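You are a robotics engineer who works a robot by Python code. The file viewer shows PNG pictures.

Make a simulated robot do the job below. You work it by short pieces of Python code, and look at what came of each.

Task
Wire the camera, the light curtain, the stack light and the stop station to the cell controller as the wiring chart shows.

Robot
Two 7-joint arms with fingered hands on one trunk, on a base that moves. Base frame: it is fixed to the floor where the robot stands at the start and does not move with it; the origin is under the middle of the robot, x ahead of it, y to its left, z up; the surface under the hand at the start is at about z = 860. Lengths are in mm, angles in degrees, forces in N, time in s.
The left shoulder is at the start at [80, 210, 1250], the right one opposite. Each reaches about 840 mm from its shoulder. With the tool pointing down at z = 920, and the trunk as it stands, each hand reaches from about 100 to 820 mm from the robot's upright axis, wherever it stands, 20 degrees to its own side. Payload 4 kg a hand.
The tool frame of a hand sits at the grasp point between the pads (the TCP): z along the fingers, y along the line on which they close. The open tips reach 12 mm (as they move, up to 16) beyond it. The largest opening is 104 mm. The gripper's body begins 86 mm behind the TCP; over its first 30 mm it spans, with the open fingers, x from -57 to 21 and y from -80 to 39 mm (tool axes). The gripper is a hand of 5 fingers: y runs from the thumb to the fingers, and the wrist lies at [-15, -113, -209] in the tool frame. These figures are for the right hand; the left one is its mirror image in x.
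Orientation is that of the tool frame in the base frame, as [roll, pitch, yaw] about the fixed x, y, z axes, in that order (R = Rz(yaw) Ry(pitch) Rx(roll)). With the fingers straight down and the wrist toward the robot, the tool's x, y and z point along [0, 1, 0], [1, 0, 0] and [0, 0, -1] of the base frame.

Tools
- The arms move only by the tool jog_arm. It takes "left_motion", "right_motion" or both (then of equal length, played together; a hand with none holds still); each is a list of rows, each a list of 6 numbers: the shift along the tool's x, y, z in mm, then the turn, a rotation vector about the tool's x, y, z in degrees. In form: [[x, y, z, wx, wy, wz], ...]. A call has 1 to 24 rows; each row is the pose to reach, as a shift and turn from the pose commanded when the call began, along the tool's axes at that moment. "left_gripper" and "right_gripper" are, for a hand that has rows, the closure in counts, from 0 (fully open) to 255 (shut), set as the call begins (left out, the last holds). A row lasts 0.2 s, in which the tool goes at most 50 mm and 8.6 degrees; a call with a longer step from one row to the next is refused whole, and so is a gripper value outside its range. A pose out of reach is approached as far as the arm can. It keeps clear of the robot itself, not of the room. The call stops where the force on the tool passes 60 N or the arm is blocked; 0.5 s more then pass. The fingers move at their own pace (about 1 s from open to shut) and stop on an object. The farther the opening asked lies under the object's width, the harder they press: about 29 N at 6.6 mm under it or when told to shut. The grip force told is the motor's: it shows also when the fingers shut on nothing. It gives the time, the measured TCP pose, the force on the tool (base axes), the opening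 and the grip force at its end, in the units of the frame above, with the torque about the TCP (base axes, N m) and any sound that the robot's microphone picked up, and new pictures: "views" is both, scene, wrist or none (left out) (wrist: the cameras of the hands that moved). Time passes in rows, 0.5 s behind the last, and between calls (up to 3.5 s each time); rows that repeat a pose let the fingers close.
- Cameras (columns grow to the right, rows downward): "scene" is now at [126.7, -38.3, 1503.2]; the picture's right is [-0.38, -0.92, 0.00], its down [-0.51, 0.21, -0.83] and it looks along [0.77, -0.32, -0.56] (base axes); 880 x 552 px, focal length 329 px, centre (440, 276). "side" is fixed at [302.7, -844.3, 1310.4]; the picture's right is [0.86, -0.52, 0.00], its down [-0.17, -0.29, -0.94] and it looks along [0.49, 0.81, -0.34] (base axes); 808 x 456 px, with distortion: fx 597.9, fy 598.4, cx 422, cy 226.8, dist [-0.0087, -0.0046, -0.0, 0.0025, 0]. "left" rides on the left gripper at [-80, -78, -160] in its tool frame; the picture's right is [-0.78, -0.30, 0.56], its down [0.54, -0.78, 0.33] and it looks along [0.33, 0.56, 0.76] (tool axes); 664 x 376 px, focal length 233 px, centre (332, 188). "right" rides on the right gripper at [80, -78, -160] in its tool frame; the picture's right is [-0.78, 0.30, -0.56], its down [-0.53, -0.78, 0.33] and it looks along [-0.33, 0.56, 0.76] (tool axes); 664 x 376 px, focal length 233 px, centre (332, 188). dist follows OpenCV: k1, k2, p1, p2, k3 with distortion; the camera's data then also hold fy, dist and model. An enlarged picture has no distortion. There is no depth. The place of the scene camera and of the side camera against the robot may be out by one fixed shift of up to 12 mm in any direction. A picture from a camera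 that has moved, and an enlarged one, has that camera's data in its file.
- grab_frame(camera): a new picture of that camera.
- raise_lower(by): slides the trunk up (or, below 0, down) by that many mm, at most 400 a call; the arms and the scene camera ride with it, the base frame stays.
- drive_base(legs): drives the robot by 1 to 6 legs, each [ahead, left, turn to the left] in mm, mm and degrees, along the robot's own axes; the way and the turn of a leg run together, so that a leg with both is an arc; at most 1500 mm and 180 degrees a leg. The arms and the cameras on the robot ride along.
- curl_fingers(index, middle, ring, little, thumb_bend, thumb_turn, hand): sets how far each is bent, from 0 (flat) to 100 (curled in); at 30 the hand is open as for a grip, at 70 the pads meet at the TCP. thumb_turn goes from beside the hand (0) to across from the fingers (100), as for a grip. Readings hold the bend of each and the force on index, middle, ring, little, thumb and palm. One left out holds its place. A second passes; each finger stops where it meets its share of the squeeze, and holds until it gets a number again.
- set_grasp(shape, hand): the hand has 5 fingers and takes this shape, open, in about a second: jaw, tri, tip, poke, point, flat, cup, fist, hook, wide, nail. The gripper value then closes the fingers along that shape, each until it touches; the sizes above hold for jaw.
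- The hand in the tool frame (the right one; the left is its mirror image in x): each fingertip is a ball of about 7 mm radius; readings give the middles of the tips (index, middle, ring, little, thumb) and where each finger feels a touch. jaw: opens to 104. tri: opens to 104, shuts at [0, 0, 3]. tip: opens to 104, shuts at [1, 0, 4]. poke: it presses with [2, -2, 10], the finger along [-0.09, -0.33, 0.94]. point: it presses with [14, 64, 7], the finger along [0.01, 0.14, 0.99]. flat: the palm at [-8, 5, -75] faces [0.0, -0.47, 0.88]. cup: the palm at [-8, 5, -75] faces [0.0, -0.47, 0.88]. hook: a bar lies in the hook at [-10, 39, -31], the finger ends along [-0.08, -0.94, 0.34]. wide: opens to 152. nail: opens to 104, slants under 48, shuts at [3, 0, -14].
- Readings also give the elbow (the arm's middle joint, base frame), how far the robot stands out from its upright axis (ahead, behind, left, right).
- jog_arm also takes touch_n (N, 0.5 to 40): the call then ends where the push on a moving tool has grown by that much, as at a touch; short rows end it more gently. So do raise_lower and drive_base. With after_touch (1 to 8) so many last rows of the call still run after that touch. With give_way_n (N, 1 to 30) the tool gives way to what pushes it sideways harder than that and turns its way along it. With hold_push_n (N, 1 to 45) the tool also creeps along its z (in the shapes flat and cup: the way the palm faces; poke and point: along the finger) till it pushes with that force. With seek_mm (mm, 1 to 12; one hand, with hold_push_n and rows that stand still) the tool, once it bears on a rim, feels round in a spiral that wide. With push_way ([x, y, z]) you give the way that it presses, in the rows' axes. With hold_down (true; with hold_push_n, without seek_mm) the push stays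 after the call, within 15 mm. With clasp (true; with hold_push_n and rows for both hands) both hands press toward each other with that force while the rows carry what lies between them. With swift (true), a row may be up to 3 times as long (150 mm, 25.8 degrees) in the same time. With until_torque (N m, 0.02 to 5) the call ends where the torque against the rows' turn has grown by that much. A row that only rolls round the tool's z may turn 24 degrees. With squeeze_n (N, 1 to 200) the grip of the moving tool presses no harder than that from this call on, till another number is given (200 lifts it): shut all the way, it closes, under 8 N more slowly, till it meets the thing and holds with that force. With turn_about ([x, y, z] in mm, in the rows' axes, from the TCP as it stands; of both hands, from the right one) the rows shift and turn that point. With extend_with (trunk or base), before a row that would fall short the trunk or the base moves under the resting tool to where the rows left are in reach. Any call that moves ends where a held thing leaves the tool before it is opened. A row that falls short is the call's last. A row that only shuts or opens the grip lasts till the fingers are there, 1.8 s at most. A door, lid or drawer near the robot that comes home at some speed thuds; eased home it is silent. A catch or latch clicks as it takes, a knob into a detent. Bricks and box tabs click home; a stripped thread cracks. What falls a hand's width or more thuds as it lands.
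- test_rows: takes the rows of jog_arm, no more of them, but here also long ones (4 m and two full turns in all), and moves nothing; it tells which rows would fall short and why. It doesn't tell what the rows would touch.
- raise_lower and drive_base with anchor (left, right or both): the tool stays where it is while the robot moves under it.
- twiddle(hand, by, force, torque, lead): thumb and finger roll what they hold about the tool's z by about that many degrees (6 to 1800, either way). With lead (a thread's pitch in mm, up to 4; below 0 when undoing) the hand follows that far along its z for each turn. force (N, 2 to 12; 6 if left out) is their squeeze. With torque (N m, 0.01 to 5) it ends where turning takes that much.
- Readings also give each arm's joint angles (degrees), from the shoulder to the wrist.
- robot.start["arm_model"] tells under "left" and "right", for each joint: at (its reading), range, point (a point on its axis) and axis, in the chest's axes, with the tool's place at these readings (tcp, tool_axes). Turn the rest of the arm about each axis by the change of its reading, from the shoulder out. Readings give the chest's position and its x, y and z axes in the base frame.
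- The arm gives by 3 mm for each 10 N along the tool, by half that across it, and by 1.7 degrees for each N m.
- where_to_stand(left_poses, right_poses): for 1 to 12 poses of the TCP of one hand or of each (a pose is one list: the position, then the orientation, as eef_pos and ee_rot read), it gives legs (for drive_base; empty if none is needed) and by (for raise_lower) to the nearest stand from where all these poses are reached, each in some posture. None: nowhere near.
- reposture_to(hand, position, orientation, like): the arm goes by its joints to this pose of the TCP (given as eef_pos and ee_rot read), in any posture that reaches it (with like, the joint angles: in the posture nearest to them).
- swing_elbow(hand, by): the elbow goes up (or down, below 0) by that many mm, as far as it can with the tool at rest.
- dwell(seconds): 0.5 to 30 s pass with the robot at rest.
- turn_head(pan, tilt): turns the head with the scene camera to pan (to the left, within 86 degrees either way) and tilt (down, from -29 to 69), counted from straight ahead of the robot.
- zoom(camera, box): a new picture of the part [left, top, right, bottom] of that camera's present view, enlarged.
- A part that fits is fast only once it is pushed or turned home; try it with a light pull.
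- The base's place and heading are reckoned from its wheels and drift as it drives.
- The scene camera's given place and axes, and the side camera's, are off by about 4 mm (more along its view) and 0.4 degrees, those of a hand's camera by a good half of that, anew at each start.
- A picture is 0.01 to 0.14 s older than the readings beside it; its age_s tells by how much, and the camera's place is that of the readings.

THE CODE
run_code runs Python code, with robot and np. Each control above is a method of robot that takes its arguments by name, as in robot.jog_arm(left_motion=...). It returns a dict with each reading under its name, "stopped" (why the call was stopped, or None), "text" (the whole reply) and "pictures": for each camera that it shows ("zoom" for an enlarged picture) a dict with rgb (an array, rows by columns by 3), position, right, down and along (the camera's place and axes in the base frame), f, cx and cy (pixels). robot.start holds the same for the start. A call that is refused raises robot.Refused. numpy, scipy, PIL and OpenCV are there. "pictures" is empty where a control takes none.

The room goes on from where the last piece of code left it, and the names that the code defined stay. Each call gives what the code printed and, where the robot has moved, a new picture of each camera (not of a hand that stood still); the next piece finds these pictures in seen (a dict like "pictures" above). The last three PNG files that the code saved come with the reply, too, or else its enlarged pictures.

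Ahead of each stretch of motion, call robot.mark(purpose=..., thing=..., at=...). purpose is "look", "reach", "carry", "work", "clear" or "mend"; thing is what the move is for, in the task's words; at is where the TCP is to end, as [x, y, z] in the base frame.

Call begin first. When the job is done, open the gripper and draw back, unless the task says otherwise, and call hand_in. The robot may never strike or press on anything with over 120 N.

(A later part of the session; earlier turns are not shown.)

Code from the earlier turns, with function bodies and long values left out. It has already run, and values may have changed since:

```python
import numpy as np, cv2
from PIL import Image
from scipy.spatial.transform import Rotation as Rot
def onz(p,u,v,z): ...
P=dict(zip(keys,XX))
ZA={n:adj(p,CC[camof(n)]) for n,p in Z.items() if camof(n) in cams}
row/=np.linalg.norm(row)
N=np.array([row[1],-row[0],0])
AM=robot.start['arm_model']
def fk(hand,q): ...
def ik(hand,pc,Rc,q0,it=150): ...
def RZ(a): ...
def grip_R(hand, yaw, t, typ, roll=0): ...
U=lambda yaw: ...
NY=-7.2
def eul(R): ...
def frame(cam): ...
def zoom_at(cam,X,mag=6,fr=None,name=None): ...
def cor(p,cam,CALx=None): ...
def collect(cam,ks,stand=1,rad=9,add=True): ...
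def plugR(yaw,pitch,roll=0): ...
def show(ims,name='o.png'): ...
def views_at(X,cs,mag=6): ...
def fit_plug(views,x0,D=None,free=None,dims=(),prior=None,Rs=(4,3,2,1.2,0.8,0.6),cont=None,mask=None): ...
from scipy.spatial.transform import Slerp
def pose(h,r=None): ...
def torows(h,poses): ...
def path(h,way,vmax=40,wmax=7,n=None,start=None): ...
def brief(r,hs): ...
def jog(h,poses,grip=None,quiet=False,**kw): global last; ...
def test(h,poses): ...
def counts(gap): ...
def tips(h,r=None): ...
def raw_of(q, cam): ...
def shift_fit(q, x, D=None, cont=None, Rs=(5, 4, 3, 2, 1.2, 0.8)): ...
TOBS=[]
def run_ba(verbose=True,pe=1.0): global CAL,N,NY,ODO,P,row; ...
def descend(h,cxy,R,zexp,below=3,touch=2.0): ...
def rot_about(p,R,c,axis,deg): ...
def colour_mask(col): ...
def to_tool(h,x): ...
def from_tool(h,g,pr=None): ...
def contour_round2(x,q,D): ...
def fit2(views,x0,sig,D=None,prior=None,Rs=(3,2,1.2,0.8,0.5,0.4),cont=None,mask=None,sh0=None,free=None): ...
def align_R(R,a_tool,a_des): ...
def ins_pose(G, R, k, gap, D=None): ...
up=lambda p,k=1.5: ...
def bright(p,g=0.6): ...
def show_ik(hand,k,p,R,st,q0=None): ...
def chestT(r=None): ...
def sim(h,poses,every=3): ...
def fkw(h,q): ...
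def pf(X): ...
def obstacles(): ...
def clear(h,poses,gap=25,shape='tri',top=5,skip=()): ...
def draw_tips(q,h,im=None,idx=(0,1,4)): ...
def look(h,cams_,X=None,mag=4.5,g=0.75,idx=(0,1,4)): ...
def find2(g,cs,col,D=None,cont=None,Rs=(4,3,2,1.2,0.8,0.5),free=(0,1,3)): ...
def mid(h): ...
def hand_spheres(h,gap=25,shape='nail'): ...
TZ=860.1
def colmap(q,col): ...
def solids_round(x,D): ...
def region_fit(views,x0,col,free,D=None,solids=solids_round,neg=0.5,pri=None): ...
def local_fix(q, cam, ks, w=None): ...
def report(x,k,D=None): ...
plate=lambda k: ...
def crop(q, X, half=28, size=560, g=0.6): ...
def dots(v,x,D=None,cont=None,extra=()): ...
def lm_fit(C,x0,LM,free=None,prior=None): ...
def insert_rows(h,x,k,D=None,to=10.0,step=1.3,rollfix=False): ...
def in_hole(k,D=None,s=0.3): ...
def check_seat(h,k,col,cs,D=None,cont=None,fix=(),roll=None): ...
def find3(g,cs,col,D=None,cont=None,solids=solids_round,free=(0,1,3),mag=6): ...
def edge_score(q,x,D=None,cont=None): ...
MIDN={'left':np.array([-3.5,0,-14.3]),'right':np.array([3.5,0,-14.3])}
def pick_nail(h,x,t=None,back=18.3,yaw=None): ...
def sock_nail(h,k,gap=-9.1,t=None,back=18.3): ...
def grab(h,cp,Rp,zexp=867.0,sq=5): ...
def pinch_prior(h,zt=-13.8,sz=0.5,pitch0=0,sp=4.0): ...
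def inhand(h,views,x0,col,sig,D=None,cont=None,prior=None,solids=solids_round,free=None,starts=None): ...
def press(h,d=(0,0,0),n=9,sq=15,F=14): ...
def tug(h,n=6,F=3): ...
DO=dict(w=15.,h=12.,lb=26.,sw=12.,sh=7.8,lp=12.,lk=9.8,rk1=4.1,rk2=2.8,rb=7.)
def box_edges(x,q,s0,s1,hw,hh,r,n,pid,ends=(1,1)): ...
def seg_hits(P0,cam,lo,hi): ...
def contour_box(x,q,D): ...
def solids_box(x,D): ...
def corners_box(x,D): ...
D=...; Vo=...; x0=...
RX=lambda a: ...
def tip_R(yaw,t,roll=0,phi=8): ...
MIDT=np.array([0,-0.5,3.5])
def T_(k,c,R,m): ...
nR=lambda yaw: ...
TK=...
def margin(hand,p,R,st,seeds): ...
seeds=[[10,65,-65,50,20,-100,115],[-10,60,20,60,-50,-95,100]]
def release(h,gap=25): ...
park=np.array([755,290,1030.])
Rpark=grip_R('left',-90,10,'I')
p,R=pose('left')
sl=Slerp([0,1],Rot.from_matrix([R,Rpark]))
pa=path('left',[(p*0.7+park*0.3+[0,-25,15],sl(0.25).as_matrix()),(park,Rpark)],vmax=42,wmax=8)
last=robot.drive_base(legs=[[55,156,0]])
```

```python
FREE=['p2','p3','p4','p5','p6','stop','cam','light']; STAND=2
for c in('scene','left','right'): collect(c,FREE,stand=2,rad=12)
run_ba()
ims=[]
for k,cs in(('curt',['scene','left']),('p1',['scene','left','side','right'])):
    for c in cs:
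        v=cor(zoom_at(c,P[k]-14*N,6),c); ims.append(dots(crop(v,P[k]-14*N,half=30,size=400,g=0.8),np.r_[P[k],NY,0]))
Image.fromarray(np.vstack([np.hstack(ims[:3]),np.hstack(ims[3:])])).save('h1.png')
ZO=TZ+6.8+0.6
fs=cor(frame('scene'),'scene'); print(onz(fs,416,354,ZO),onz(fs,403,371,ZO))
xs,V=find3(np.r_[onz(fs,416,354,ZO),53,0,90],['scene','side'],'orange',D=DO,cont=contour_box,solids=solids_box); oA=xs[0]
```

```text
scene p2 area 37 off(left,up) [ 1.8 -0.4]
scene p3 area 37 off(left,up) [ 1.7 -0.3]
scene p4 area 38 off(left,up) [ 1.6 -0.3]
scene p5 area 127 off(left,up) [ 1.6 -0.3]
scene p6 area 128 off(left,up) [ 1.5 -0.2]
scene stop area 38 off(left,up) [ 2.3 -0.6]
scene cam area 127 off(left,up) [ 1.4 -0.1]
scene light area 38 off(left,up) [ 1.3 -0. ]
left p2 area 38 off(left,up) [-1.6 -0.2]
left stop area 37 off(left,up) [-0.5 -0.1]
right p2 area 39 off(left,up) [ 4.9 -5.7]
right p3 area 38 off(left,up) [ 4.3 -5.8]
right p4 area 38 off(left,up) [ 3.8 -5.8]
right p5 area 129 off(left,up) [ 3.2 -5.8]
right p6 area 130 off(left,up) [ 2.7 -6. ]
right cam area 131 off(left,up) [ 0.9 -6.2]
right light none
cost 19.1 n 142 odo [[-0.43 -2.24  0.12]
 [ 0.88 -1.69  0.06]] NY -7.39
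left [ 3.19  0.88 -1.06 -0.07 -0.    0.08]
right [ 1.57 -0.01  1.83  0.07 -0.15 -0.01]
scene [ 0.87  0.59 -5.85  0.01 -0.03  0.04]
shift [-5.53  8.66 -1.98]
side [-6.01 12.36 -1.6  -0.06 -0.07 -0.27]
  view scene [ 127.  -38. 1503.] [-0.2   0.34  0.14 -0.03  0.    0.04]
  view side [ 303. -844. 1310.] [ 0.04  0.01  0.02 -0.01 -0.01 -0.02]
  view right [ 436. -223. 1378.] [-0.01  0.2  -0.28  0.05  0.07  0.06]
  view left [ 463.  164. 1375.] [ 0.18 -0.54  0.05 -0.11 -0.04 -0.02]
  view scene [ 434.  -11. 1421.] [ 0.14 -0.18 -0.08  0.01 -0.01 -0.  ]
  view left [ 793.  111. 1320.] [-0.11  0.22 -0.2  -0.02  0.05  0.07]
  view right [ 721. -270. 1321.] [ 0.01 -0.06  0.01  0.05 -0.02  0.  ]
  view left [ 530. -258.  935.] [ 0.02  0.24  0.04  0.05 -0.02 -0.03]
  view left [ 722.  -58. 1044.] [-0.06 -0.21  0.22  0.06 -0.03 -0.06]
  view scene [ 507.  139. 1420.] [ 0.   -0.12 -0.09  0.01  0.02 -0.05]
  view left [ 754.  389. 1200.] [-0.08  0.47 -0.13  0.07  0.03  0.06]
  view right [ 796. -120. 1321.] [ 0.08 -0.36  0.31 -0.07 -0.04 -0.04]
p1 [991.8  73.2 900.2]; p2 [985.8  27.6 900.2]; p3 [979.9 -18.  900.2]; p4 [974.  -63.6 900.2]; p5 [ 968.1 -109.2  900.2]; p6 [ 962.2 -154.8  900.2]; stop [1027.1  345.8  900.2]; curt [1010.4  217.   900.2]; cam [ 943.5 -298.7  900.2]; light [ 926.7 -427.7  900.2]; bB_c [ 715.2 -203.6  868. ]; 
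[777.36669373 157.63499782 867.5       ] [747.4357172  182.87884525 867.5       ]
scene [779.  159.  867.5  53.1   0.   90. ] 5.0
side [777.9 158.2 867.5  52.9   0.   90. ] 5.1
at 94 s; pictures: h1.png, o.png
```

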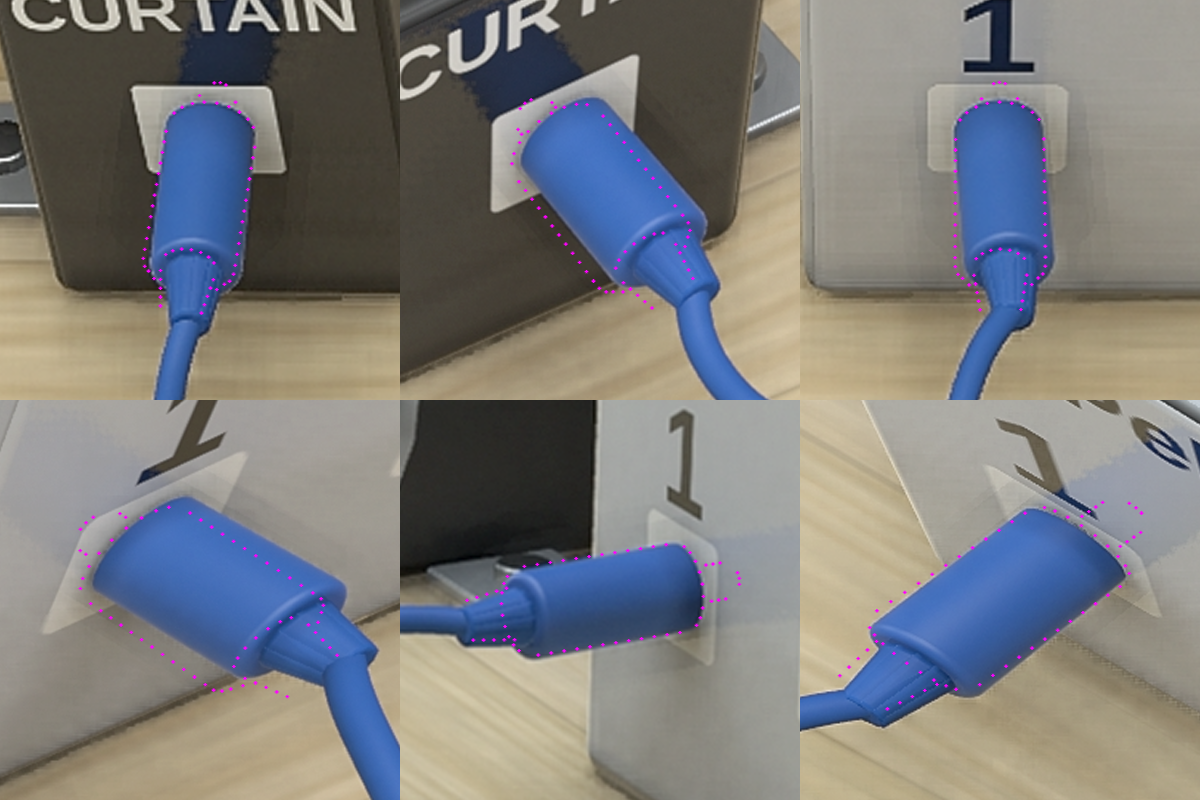

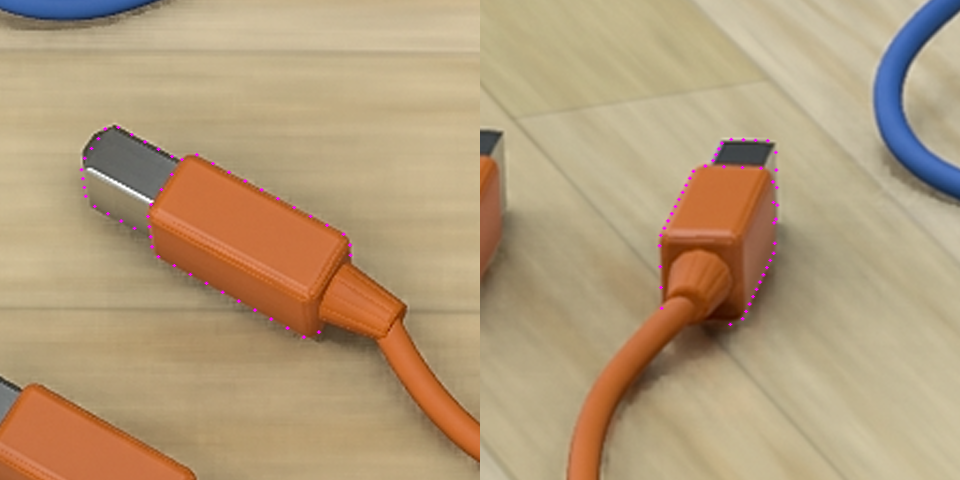

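```python
oA=np.array([778.6,158.7,867.2,53,0,90])
Rp=tip_R(oA[3],38); cp=oA[:3]-14.5*U(oA[3]); cp[2]=869.5; pp=cp-Rp@MIDT
pH=P['cam']-(14.5-5)*N-tip_R(NY,38,90)@MIDT
clear('right',[(pp,Rp)],20,'tip',top=8); clear('right',[(pH,tip_R(NY,38,90))],11.5,'tip',top=10)
p,R=pose('right'); sl=Slerp([0,1],Rot.from_matrix([R,Rp]))
pa=path('right',[(np.array([790,40,985.]),sl(0.75).as_matrix()),(pp+[0,0,24],Rp)],vmax=40,wmax=7); print(len(pa)); clear('right',pa,60,'tip'); sim('right',pa,5)
test('right',pa+[(pp,Rp),(pp+[0,0,50],Rp),(pH-50*N+[0,0,30],tip_R(NY,38,90)),(pH,tip_R(NY,38,90))])
```

```text
clear: [(-0.7, 0, 'bench', 'thumbtip'), (3.9, 0, 'bench', 'indextip'), (6.2, 0, 'bench', 'thumb'), (10.0, 0, 'bench', 'index'), (14.7, 0, 'bench', 'ring'), (15.1, 0, 'bench', 'little'), (207.2, 0, 'ctrl', 'index'), (208.1, 0, 'ctrl', 'indextip')]
clear: [(0.1, 0, 'cam', 'thumbtip'), (3.3, 0, 'cam', 'indextip'), (5.1, 0, 'cam', 'thumb'), (6.5, 0, 'bench', 'middle'), (6.7, 0, 'bench', 'index'), (7.9, 0, 'cam', 'index'), (8.2, 0, 'bench', 'ring'), (21.4, 0, 'tower', 'camera'), (26.2, 0, 'campole', 'thumbtip'), (28.7, 0, 'campole', 'thumb')]
14
clear: [(21.1, 13, 'bench', 'thumbtip'), (28.2, 13, 'bench', 'thumb'), (30.1, 13, 'bench', 'indextip'), (36.0, 13, 'bench', 'index'), (38.7, 13, 'bench', 'ring')]
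0 [  43.   76.  -30.   95.   50. -115.   19.] err 0.5 elbow [ 623. -289. 1107.] wrist [ 748. -205. 1367.]
5 [  37.   51.  -44.  128.   31. -113.   56.] err 0.0 elbow [ 596. -229.  994.] wrist [ 666.  -78. 1244.]
10 [ 38.  13. -93. 128. -29. -93.  89.] err 0.0 elbow [ 480. -128.  902.] wrist [ 596.   72. 1094.]
13 [  39.    9. -106.  117.  -42.  -88.  107.] err 0.0 elbow [ 467. -115.  898.] wrist [ 578.  127. 1038.]
every row is in reach
right fingertips at the last pose, as now bent (base frame): [[927.0, -305.0, 843.0], [892.0, -326.0, 910.0], [875.0, -320.0, 915.0], [863.0, -317.0, 917.0], [938.0, -293.0, 960.0]]
at 94 s; pictures: scene, side
```

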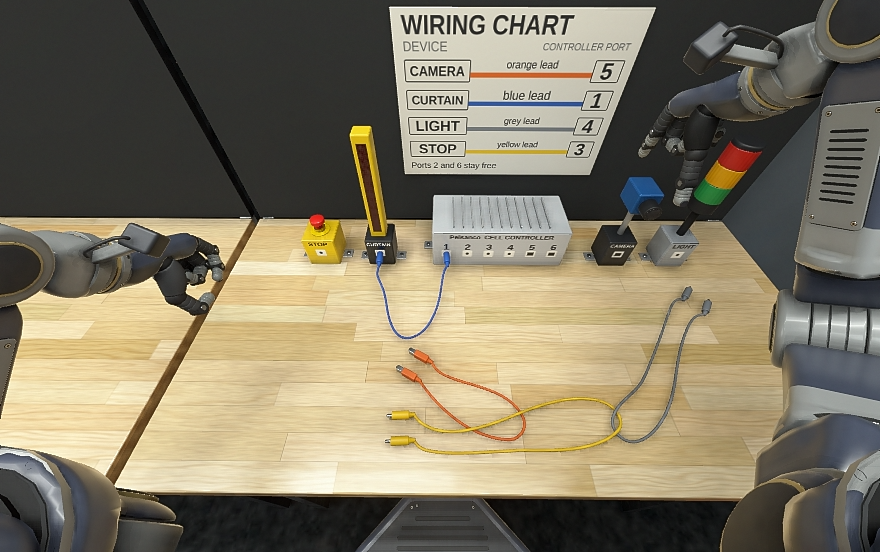

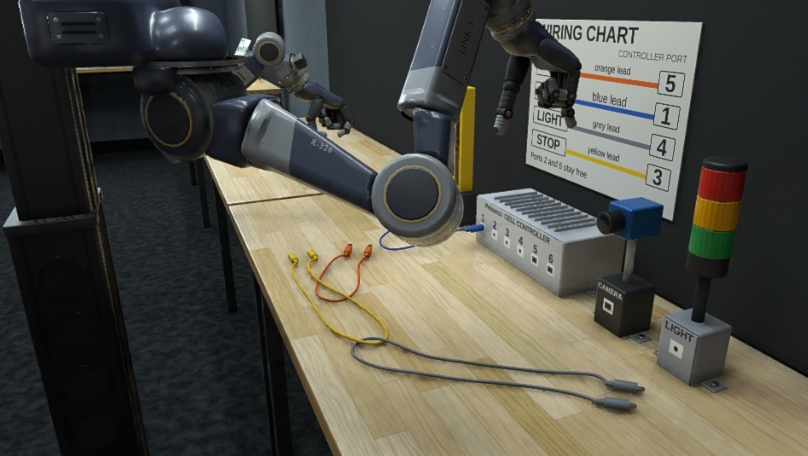

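```python
cp=oA[:3]-15.3*U(oA[3]); cp[2]=869.5; pp=cp-Rp@MIDT
pa=path('right',[(np.array([790,40,985.]),sl(0.75).as_matrix()),(pp+[0,0,24],Rp)],vmax=40,wmax=7)
robot.mark(purpose='reach',thing='orange lead, first plug',at=pp.round().tolist())
jog('right',pa[:9],grip=counts(21))
```

```text
right t 97.1 stop None pos [791.2, 30.3, 991.9] rot [172.0, -27.6, 61.7] F [-0.3, 0.1, -0.4] T [0.01, -0.03, 0.0] gap 20.5 grip 0.1
   q [40.6, 51.2, -86.8, 135.2, 9.8, -102.1, 99.8] elbow [583.1, -251.0, 1005.6] tips [-0.1, 16.8, 4.2] [0.1, -17.8, 2.8] ff [0.1, 0.0, 0.0, 0.0, 0.0, 0.0] chest [391.0, 151.6, 1193.1]
   > right joints allow a turn about the tool's z of: [10.0, -80.0]
at 97 s; pictures: scene, right, side
```

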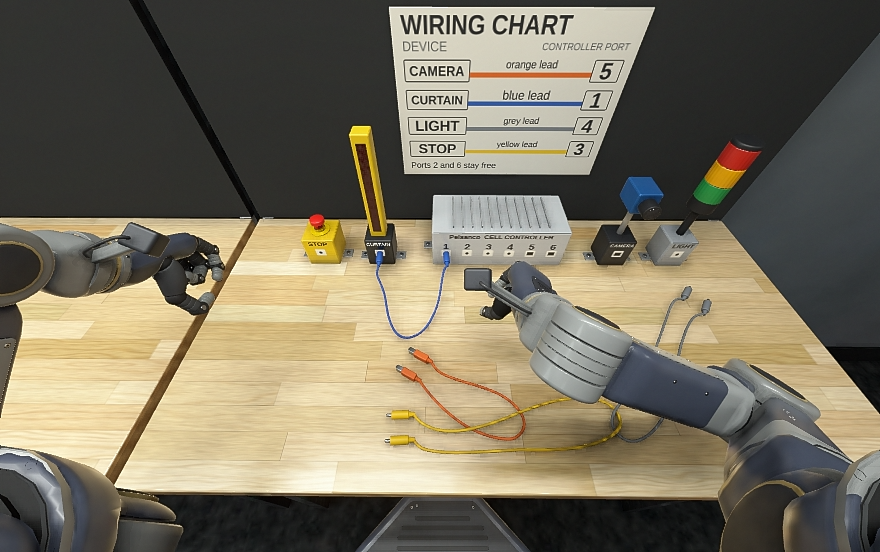

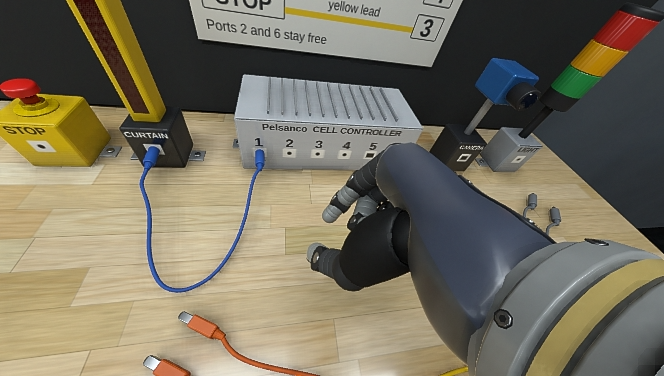

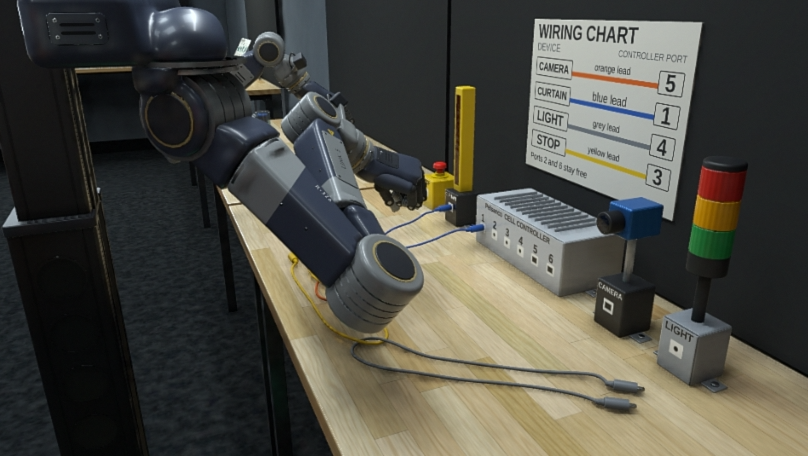

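```python
collect('right',FREE,stand=2)
p,R=pose('right'); sl=Slerp([0,1],Rot.from_matrix([R,Rp]))
pa=path('right',[(pp+[0,0,45]-12*U(100),sl(0.85).as_matrix()),(pp+[0,0,22],Rp)],vmax=35,wmax=7); sim('right',pa,3)
jog('right',pa)
collect('right',FREE,stand=2)
V=look('right',['right'],mid('right')-[0,0,8],idx=(0,4))
```

```text
right p2 area 36 off(left,up) [0.3 1.4]
right p3 area 37 off(left,up) [0.4 1.4]
right p4 area 38 off(left,up) [0.5 1.4]
right p5 area 122 off(left,up) [0.6 1.4]
right p6 none
right stop area 37 off(left,up) [-0.2  1.2]
right cam area 128 off(left,up) [1.4 1.5]
right light area 39 off(left,up) [2.1 1.6]
0 [  39.   51.  -87.  134.    8. -103.  101.] err 0.0 elbow [ 589. -246. 1003.] wrist [ 616.   14. 1152.]
3 [  24.   42.  -98.  126.  -12. -106.  119.] err 0.0 elbow [ 608. -186.  973.] wrist [ 590.   89. 1094.]
6 [  19.   36. -105.  116.  -22. -103.  131.] err 0.0 elbow [ 596. -162.  954.] wrist [ 577.  126. 1036.]
right t 98.8 stop None pos [767.2, 144.6, 892.1] rot [172.4, -37.9, 52.8] F [-1.2, 0.0, 0.2] T [-0.01, 0.01, 0.04] gap 20.5 grip 0.0
   q [19.5, 34.9, -105.5, 116.6, -23.1, -102.9, 130.4] elbow [591.2, -164.0, 950.4] tips [-0.1, 16.8, 4.2] [0.1, -17.8, 2.8] ff [0.0, 0.1, 0.0, 0.0, 0.0, 0.0] chest [390.9, 152.1, 1193.5]
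   > right joints allow a turn about the tool's z of: [30.0, -170.0]
right p2 area 36 off(left,up) [-0.8 -0.5]
right p3 area 36 off(left,up) [-0.8 -0.6]
right p4 area 37 off(left,up) [-0.6 -0.6]
right p5 area 122 off(left,up) [-0.5 -0.6]
right p6 area 125 off(left,up) [-0.4 -0.6]
right stop area 35 off(left,up) [-1.4 -0.4]
right cam area 123 off(left,up) [ 0.1 -0.6]
right light area 38 off(left,up) [ 0.7 -0.7]
at 99 s; pictures: scene, right, side, h1.png
```

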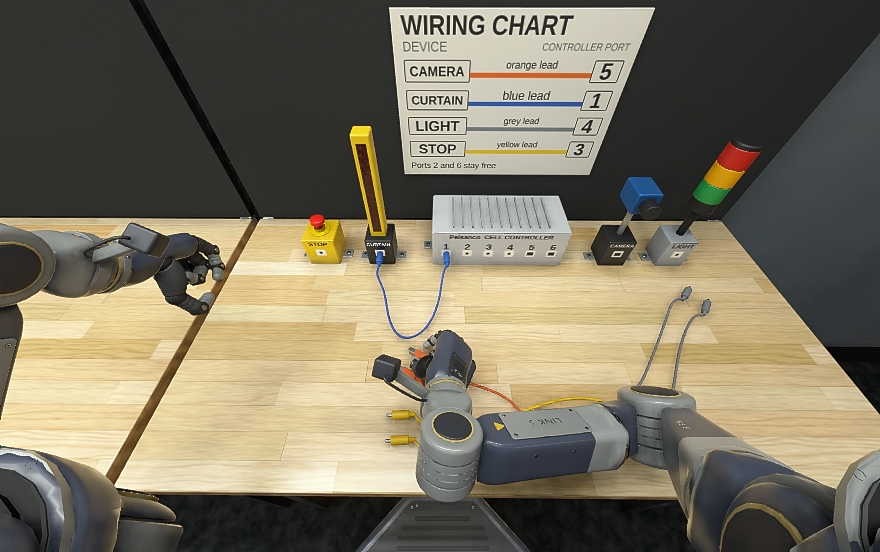

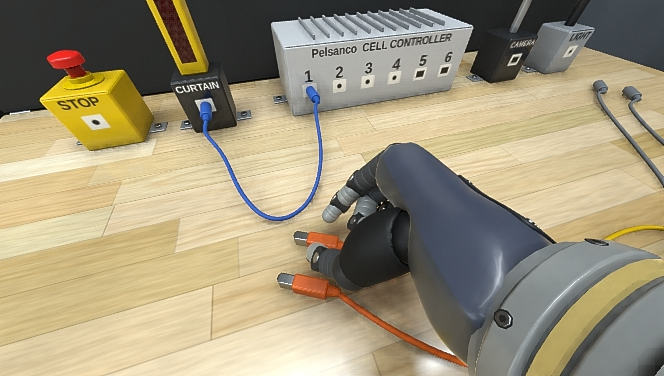

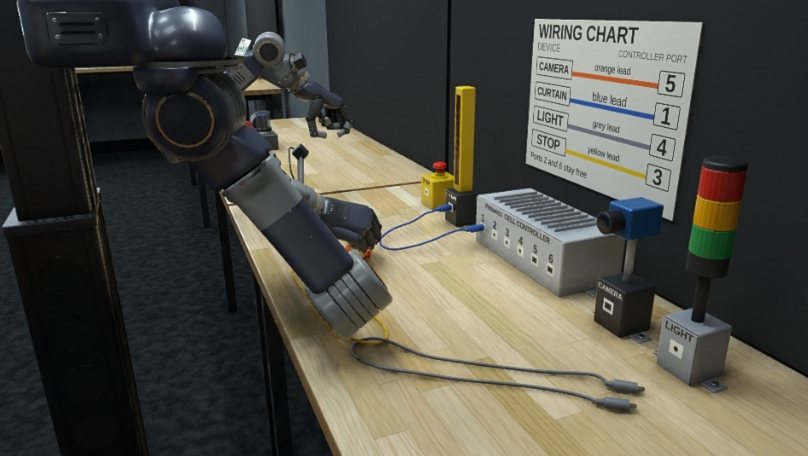

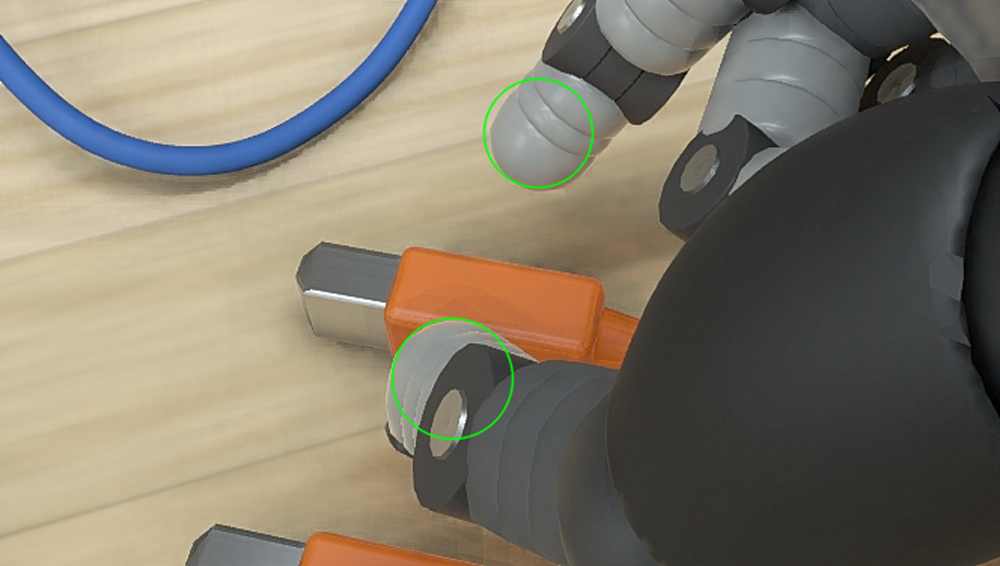

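```python
def swivel(h,q,steps=(0,20,40,60,80,110,140)):
    q=np.array(q,float); p0,R0,pts,_=fkw(h,q); z0=pts[3,2]
    for dz in steps:
        for it in range(60):
            pc,Rc,pt,axs=fk(h,q); pw,Rw,ptw=fkw(h,q); Rb=RZ(last['robot x, y, heading'][2])
            e=np.r_[Rb.T@(p0-pw)/300,Rb.T@Rot.from_matrix(R0@Rw.T).as_rotvec(),(z0+dz-ptw[3,2])/300]
            J=np.vstack([np.cross(axs,pc-pt).T/300,axs.T,np.r_[np.cross(axs[:3],pt[3]-pt[:3])[:,2],0,0,0,0]/300])
            d=np.linalg.lstsq(J,e,rcond=1e-3)[0]; q+=np.degrees(d*min(1,0.1/(np.abs(d).max()+1e-9)))
        print(dz,np.round(q),np.round(fkw(h,q)[2][3]))
swivel('right',last['right_joint angles'])
k=1000/664; TOBS.append(('right',raw_of(V[0],'right'),tips('right')[0],543/k,138/k,0.6))
run_ba()
xs,V=find3(oA,['right'],'orange',D=DO,cont=contour_box,solids=solids_box)
```

```text
Traceback (most recent call last):
  File "code76", line 11, in <module>
    swivel('right',last['right_joint angles'])
    ~~~~~~^^^^^^^^^^^^^^^^^^^^^^^^^^^^^^^^^^^^
  File "code76", line 3, in swivel
    q=np.array(q,float); p0,R0,pts,_=fkw(h,q); z0=pts[3,2]
                         ^^^^^^^^^^^
ValueError: not enough values to unpack (expected 4, got 3)
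at 99 s; pictures: none, as the robot has not moved
```

```python
def swivel(h,q,steps=(0,20,40,60,80,110,140)):
    q=np.array(q,float); p0,R0,pts=fkw(h,q); z0=pts[3,2]
    for dz in steps:
        for it in range(60):
            pc,Rc,pt,axs=fk(h,q); pw,Rw,ptw=fkw(h,q); Rb=RZ(last['robot x, y, heading'][2])
            e=np.r_[Rb.T@(p0-pw)/300,Rb.T@Rot.from_matrix(R0@Rw.T).as_rotvec(),(z0+dz-ptw[3,2])/300]
            J=np.vstack([np.cross(axs,pc-pt).T/300,axs.T,np.r_[np.cross(axs[:3],pt[3]-pt[:3])[:,2],0,0,0,0]/300])
            d=np.linalg.lstsq(J,e,rcond=1e-3)[0]; q+=np.degrees(d*min(1,0.1/(np.abs(d).max()+1e-9)))
        print(dz,np.round(q),np.round(fkw(h,q)[2][3]))
swivel('right',last['right_joint angles'])
k=1000/664; TOBS.append(('right',raw_of(V[0],'right'),tips('right')[0],543/k,138/k,0.6))
run_ba()
xs,V=find3(oA,['right'],'orange',D=DO,cont=contour_box,solids=solids_box)
```

```text
0 [  20.   35. -106.  117.  -23. -103.  130.] [ 592. -161.  951.]
20 [  17.   41. -107.  117.  -18. -105.  136.] [ 619. -163.  971.]
40 [  14.   46. -109.  117.  -13. -107.  142.] [ 642. -162.  991.]
60 [  12.   51. -110.  117.   -8. -107.  147.] [ 662. -159. 1011.]
80 [  10.   56. -112.  117.   -3. -108.  152.] [ 679. -155. 1031.]
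110 [   6.   62. -115.  117.    3. -108.  160.] [ 700. -145. 1061.]
140 [   3.   68. -118.  117.    9. -107.  167.] [ 717. -131. 1091.]
cost 22.6 n 157 odo [[-1.03 -2.07  0.12]
 [ 0.46 -1.65  0.05]] NY -7.37
left [ 3.24  0.85 -0.69 -0.07 -0.01  0.07]
right [ 0.86 -0.02  1.89  0.12 -0.11 -0.01]
scene [ 1.1   0.64 -5.77  0.02 -0.04  0.03]
shift [-5.04  8.88 -2.3 ]
side [-4.91 12.55 -1.66 -0.07 -0.07 -0.25]
  view scene [ 127.  -38. 1503.] [-0.23  0.37  0.14 -0.02  0.    0.05]
  view side [ 303. -844. 1310.] [ 0.03  0.02  0.03 -0.01 -0.01 -0.01]
  view right [ 436. -223. 1378.] [ 0.03  0.18 -0.36  0.04  0.08  0.05]
  view left [ 463.  164. 1375.] [ 0.16 -0.57  0.03 -0.11 -0.03 -0.02]
  view scene [ 434.  -11. 1421.] [ 0.06 -0.15 -0.02  0.01 -0.01 -0.01]
  view left [ 793.  111. 1320.] [-0.15  0.19 -0.17 -0.02  0.05  0.06]
  view right [ 721. -270. 1321.] [-0.01 -0.18  0.08  0.04 -0.02 -0.  ]
  view left [ 530. -258.  935.] [ 0.1   0.33  0.05  0.07 -0.02 -0.01]
  view left [ 722.  -58. 1044.] [-0.01 -0.18  0.33  0.06 -0.05 -0.06]
  view scene [ 507.  139. 1420.] [ 0.1  -0.2  -0.16  0.01  0.01 -0.05]
  view left [ 754.  389. 1200.] [ 0.08  0.31 -0.15  0.06  0.01  0.06]
  view right [ 796. -120. 1321.] [ 0.24 -0.46  0.32 -0.09 -0.08 -0.03]
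  view right [ 704.   80. 1160.] [-0.1  -0.41 -0.5   0.02  0.07 -0.01]
  view right [ 671.  182. 1058.] [-0.33  0.74  0.39  0.   -0.03  0.01]
p1 [992.3  73.3 900.2]; p2 [986.4  27.7 900.2]; p3 [980.5 -17.9 900.2]; p4 [974.6 -63.5 900.2]; p5 [ 968.7 -109.   900.2]; p6 [ 962.8 -154.7  900.2]; stop [1027.5  345.7  900.2]; curt [1010.9  217.   900.2]; cam [ 944.2 -298.5  900.3]; light [ 927.5 -427.5  900.2]; bB_c [ 716.  -203.5  868. ]; 
right [779.8 157.7 867.2  53.    0.   90. ] 4.8
at 99 s; pictures: o.png
```

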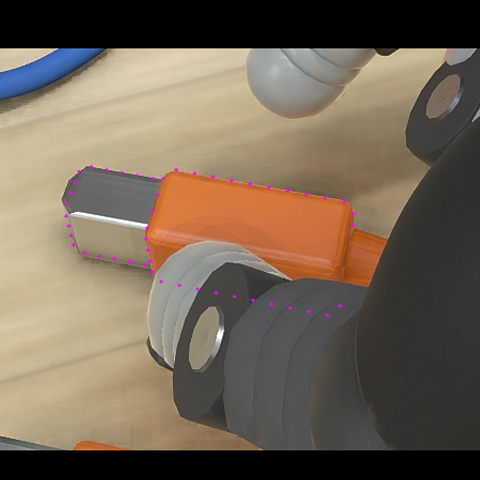

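```python
last=robot.swing_elbow(hand='right',by=55); brief(last,['right'])
oA=np.array([779.6,158.1,867.2,53,0,90]); cp=oA[:3]-15.3*U(oA[3])
descend('right',cp,Rp,870.5,below=3.5)
V=look('right',['right'],mid('right'),idx=(0,4))
```

```text
right t 99.8 stop None pos [767.5, 144.5, 892.4] rot [172.3, -37.9, 52.8] F [0.5, -0.1, -0.6] T [0.03, -0.03, -0.02] gap 20.5 grip 0.0
   q [12.8, 49.4, -109.9, 116.6, -9.8, -107.1, 145.4] elbow [655.2, -161.3, 1004.7] tips [-0.1, 16.8, 4.2] [0.1, -17.8, 2.8] ff [0.0, 0.1, 0.1, 0.0, 0.1, 0.1] chest [390.9, 152.9, 1192.8]
right t 102.8 stop stopped in row 13 (right hand): the force on the tool changed by as much as was asked; the commanded pose now lies on the row's line, as far along as the tool got pos [769.7, 145.9, 874.6] rot [171.7, -38.0, 53.2] F [0.2, -0.2, 0.2] T [0.0, 0.0, -0.02] gap 21.5 grip 0.1
   q [14.9, 46.3, -112.1, 113.9, -13.7, -104.0, 145.1] elbow [643.9, -168.8, 989.4] tips [-0.1, 16.8, 4.2] [-0.5, -18.3, 2.6] ff [0.0, 0.1, 0.0, 0.0, 0.3, 0.1] chest [390.7, 152.7, 1193.0]
   > right joints allow a turn about the tool's z of: [40.0, -180.0]
   > stopped in row 13 (right hand): the force on the tool changed by as much as was asked; the commanded pose now lies on the row's line, as far along as the tool got
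tips [[784.1 136.4 873.2]
 [757.2 158.8 870.2]]
at 103 s; pictures: scene, right, side, h1.png
```

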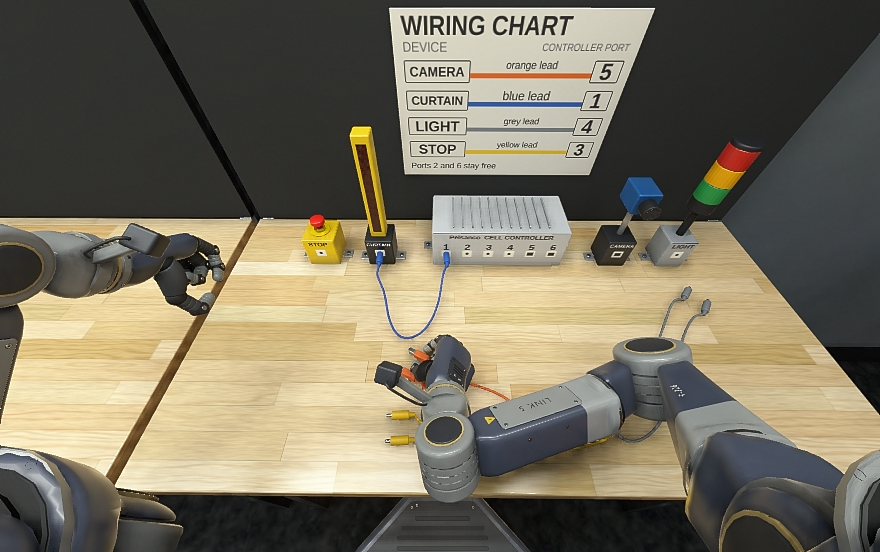

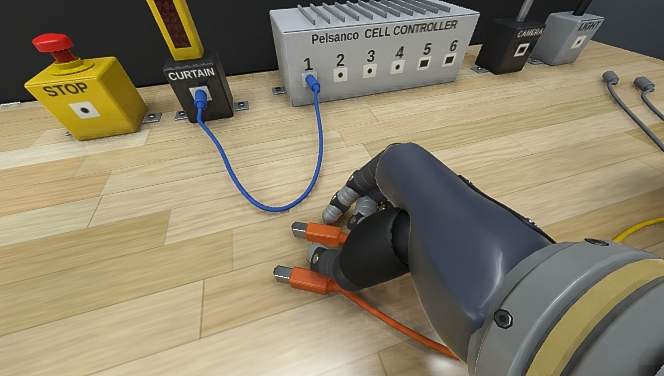

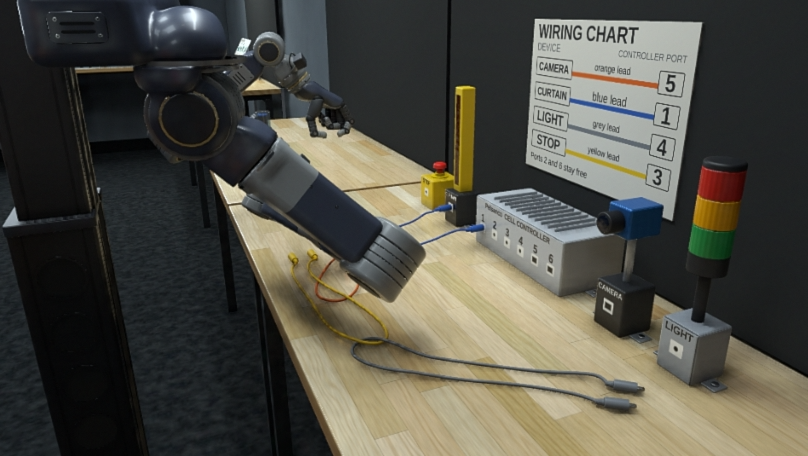

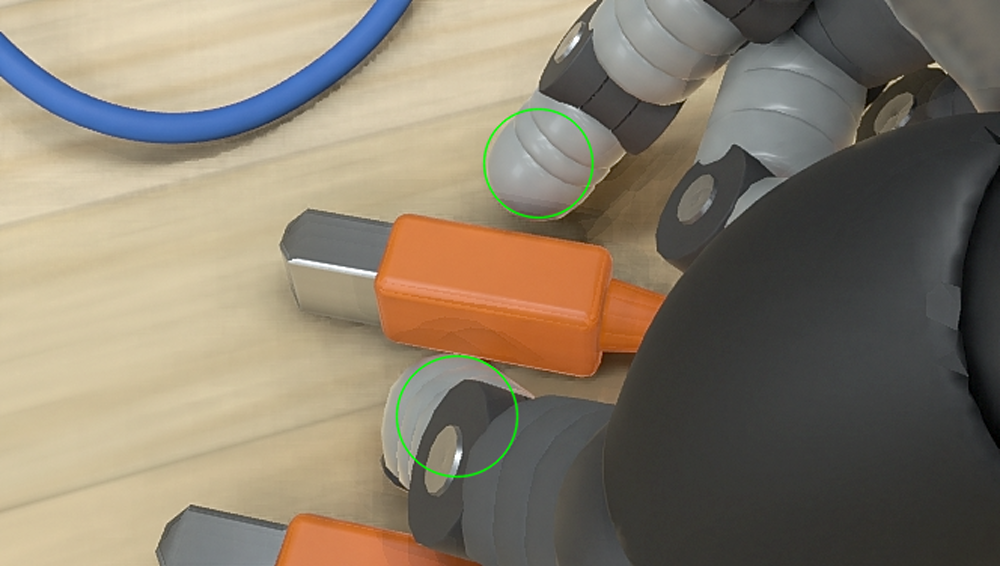

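```python
p,R=pose('right'); T=tips('right')
p1,R1=rot_about(p,R,T[4],R[:,0],3.5); print(np.round(p1+np.array(last['right_fingertips'])[[0,4]]@R1.T,1))
jog('right',[(p1,R1)]*5,grip=255,squeeze_n=6,hold_push_n=2,push_way=[float(v) for v in R.T@[0,0,-1]])
print(np.round(tips('right')[[0,4]],1))
V=look('right',['right'],mid('right'),idx=(0,4))
```

```text
[[785.  137.3 871.5]
 [757.2 158.8 870.2]]
right t 104.3 stop None pos [769.1, 144.2, 873.9] rot [175.1, -37.9, 53.3] F [-1.2, 0.9, 2.3] T [0.03, 0.03, 0.03] gap 11.2 grip 5.8
   q [18.2, 47.2, -112.7, 115.2, -11.3, -99.6, 144.2] elbow [640.9, -179.4, 994.9] tips [1.3, 9.9, 4.3] [0.6, -12.3, 2.6] ff [5.0, 0.1, 0.0, 0.0, 7.0, 0.1] chest [389.6, 152.2, 1194.5]
   > left_mean force: [-0.25, 0.04, 0.15]
   > right_mean force: [-0.35, 0.32, 1.05]
   > right_touch: [[0.7, 6.6, 2.1], -, -, -, [-1.3, -8.1, 5.3]]
   > right joints allow a turn about the tool's z of: [50.0, -180.0]
[[779.2 140.6 872. ]
 [761.1 153.6 871.4]]
at 104 s; pictures: scene, right, side, h1.png
```

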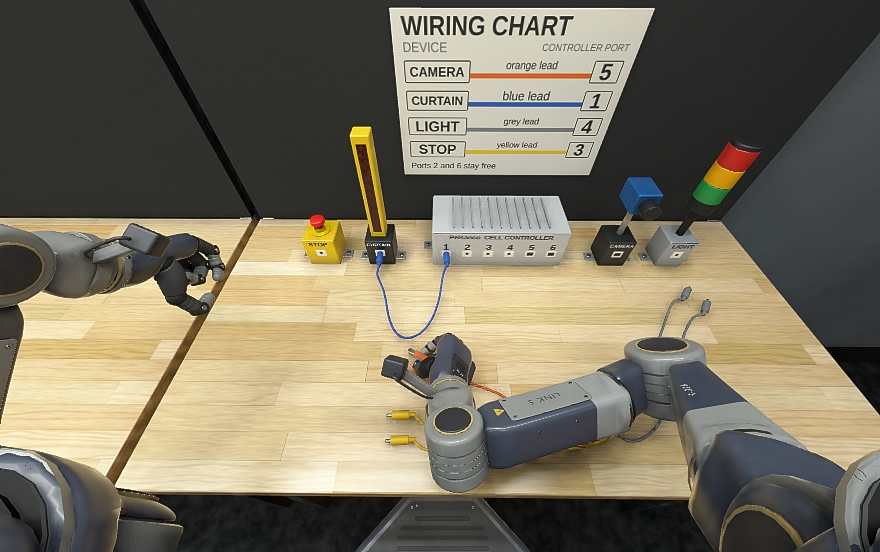

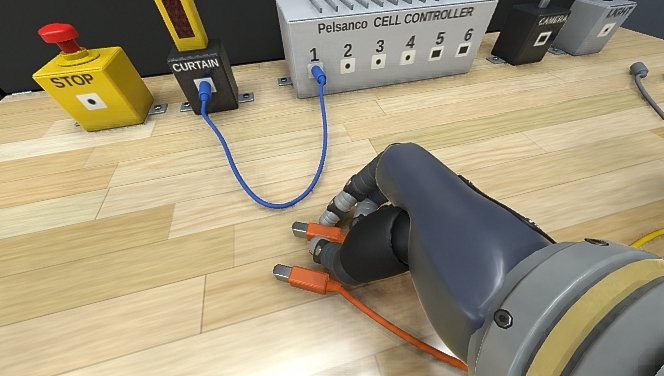

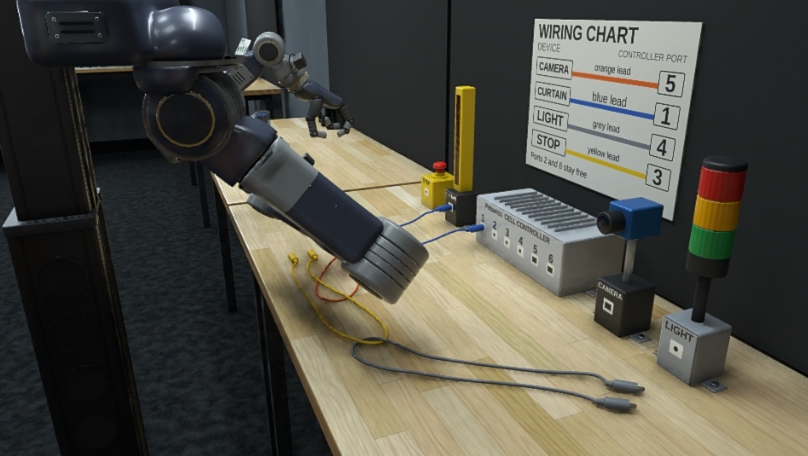

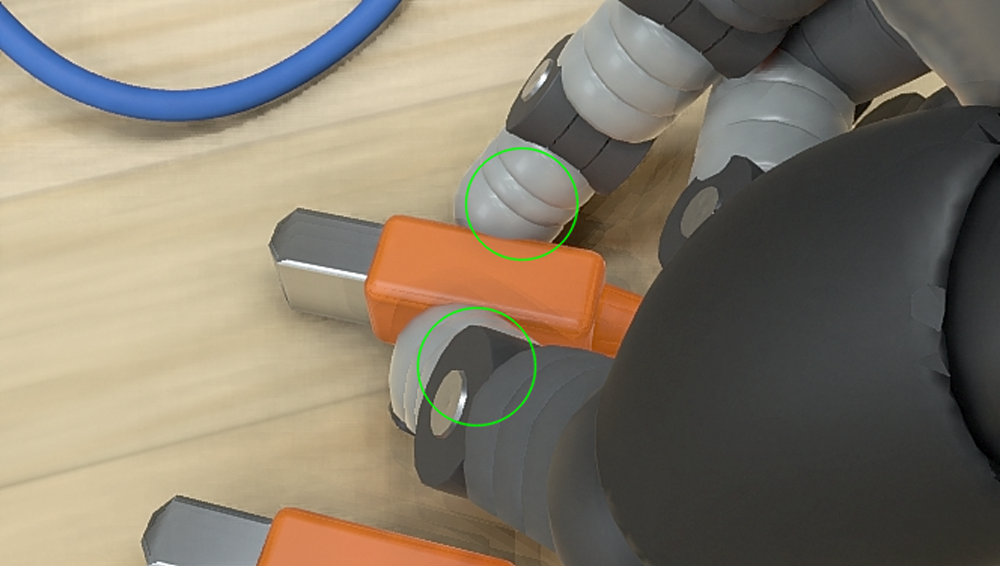

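```python
xs,V=find3(oA,['right'],'orange',D=DO,cont=contour_box,solids=solids_box)
x=xs[0].copy(); x[5]=-90; G=to_tool('right',x); print(np.round(G[0],1),np.round(G[1],2))
def pose_for(G,xp): R=plugR(*xp[3:])@G[1].T; return np.array(xp[:3])-R@G[0],R
p,R=pose('right')
xe=np.r_[P['cam']-N*(DO['lp']+12)+[0,0,7],NY,0,0]; pe,Re=pose_for(G,xe); print(pe,eul(Re))
way=[pose_for(G,[812,110,903,42,0,-72]),pose_for(G,[865,-60,917,15,0,-30]),pose_for(G,np.r_[xe[:3]-14*N+55*row+[0,0,7],NY,0,0]),(pe,Re)]
pa=[(p+[0,0,3],R),(p+[0,0,10],R)]+path('right',way,vmax=29,wmax=7,start=(p+[0,0,10],R)); print(len(pa))
clear('right',pa[3:],11.5,'tip',top=8); sim('right',pa,3); test('right',pa)
```

```text
right [779.3 159.7 867.2  54.3   0.   90. ] 4.7
[10.5 -2.5 16.5] [[ 0.79 -0.61 -0.01]
 [-0.07 -0.07 -1.  ]
 [ 0.61  0.79 -0.1 ]]
[ 900.30630754 -299.56726486  906.4798734 ] [-95.49375545   0.76265377 -45.27013702]
23
clear: [(11.3, 19, 'bench', 'index'), (11.5, 19, 'bench', 'middle'), (13.2, 19, 'bench', 'ring'), (21.2, 0, 'bench', 'thumbtip'), (21.6, 0, 'bench', 'indextip'), (27.8, 14, 'bench', 'little'), (28.5, 0, 'bench', 'thumb'), (32.1, 19, 'cam', 'thumbtip')]
0 [  19.   48. -112.  115.  -10.  -99.  144.] err 0.0 elbow [ 638. -180.  999.] wrist [ 584.  115. 1025.]
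3 [  21.   48. -107.  118.   -5.  -99.  142.] err 0.0 elbow [ 632. -189.  999.] wrist [ 600.  106. 1049.]
6 [ 34.  47. -93. 120.  13. -96. 138.] err 0.0 elbow [ 594. -223.  990.] wrist [ 658.   51. 1095.]
9 [ 52.  43. -85. 119.  31. -89. 132.] err 0.0 elbow [ 530. -251.  976.] wrist [ 698.  -40. 1110.]
12 [ 63.  42. -74. 110.  50. -87. 126.] err 0.0 elbow [ 491. -257.  969.] wrist [ 732. -145. 1110.]
15 [ 69.  41. -64.  96.  64. -85. 119.] err 0.0 elbow [ 470. -255.  963.] wrist [ 744. -251. 1087.]
18 [ 70.  43. -56.  79.  76. -83. 114.] err 0.0 elbow [ 471. -261.  969.] wrist [ 746. -348. 1056.]
21 [ 67.  50. -51.  61.  83. -84. 105.] err 0.0 elbow [ 489. -282.  992.] wrist [ 750. -424. 1040.]
22 [ 66.  51. -51.  59.  83. -84. 104.] err 0.0 elbow [ 491. -284.  995.] wrist [ 751. -429. 1040.]
every row is in reach
right fingertips at the last pose, as now bent (base frame): [[903.0, -296.0, 893.0], [858.0, -328.0, 911.0], [840.0, -322.0, 916.0], [828.0, -319.0, 918.0], [903.0, -296.0, 915.0]]
at 104 s; pictures: scene, side, o.png
```

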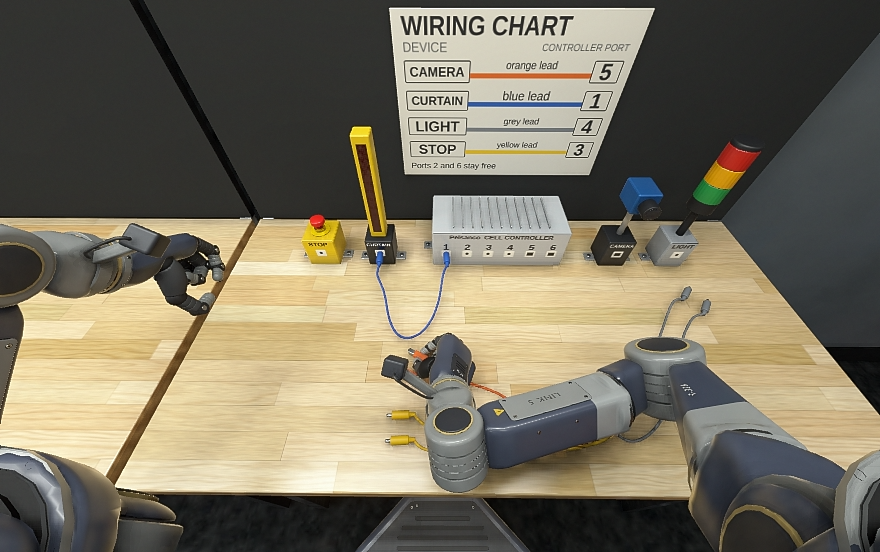

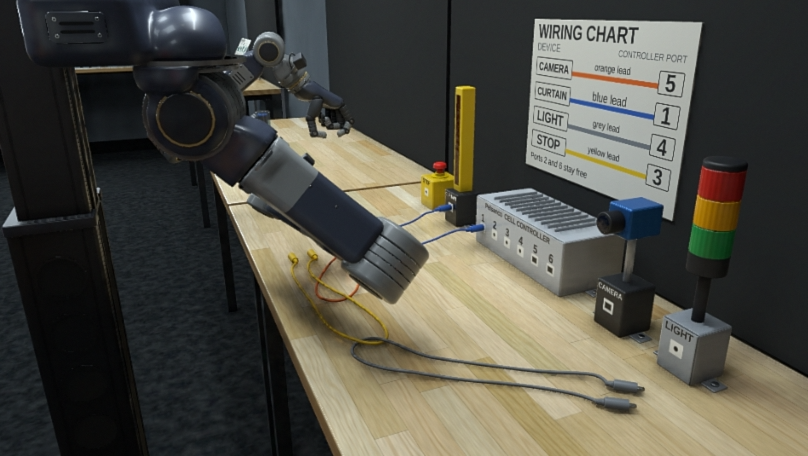

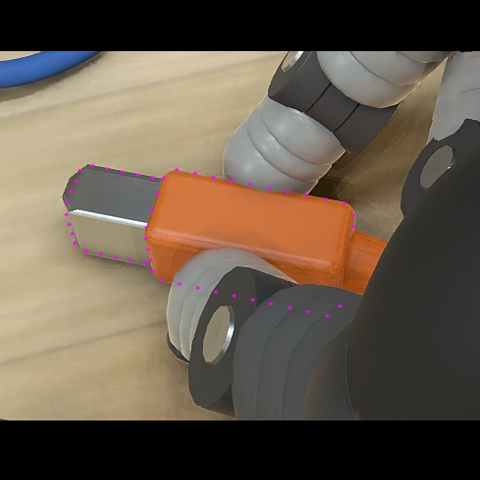

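```python
robot.mark(purpose='carry',thing='orange lead, first plug, to the camera',at=pe.round().tolist())
jog('right',pa)
x=from_tool('right',G); report(x,'cam',DO)
V=views_at(x[:3]-4*N,['right','scene','side'])
show([dots(crop(v,x[:3]-4*N,half=34,size=520,g=0.8),x,D=DO,cont=contour_box,extra=plate('cam')) for v in V])
```

```text
right t 109.9 stop None pos [902.1, -297.6, 903.0] rot [-95.5, 0.9, -45.3] F [0.1, 0.6, 0.2] T [0.03, 0.0, -0.02] gap 11.2 grip 5.8
   q [67.1, 49.9, -50.8, 60.6, 82.7, -84.3, 104.6] elbow [489.7, -284.6, 992.5] tips [1.3, 9.9, 4.3] [1.8, -12.1, 2.2] ff [4.7, 0.0, 0.1, 0.1, 4.5, 0.1] chest [390.8, 151.1, 1194.4]
   > right_touch: [[0.7, 6.4, 2.6], -, -, -, [0.8, -5.6, 2.9]]
   > right joints allow a turn about the tool's z of: [50.0, -160.0]
tip vs cam depth -10.5 left 2.2 up 3.5 | yaw -0.0 pitch -0.1 roll 0.1
at 110 s; pictures: scene, right, side, o.png
```

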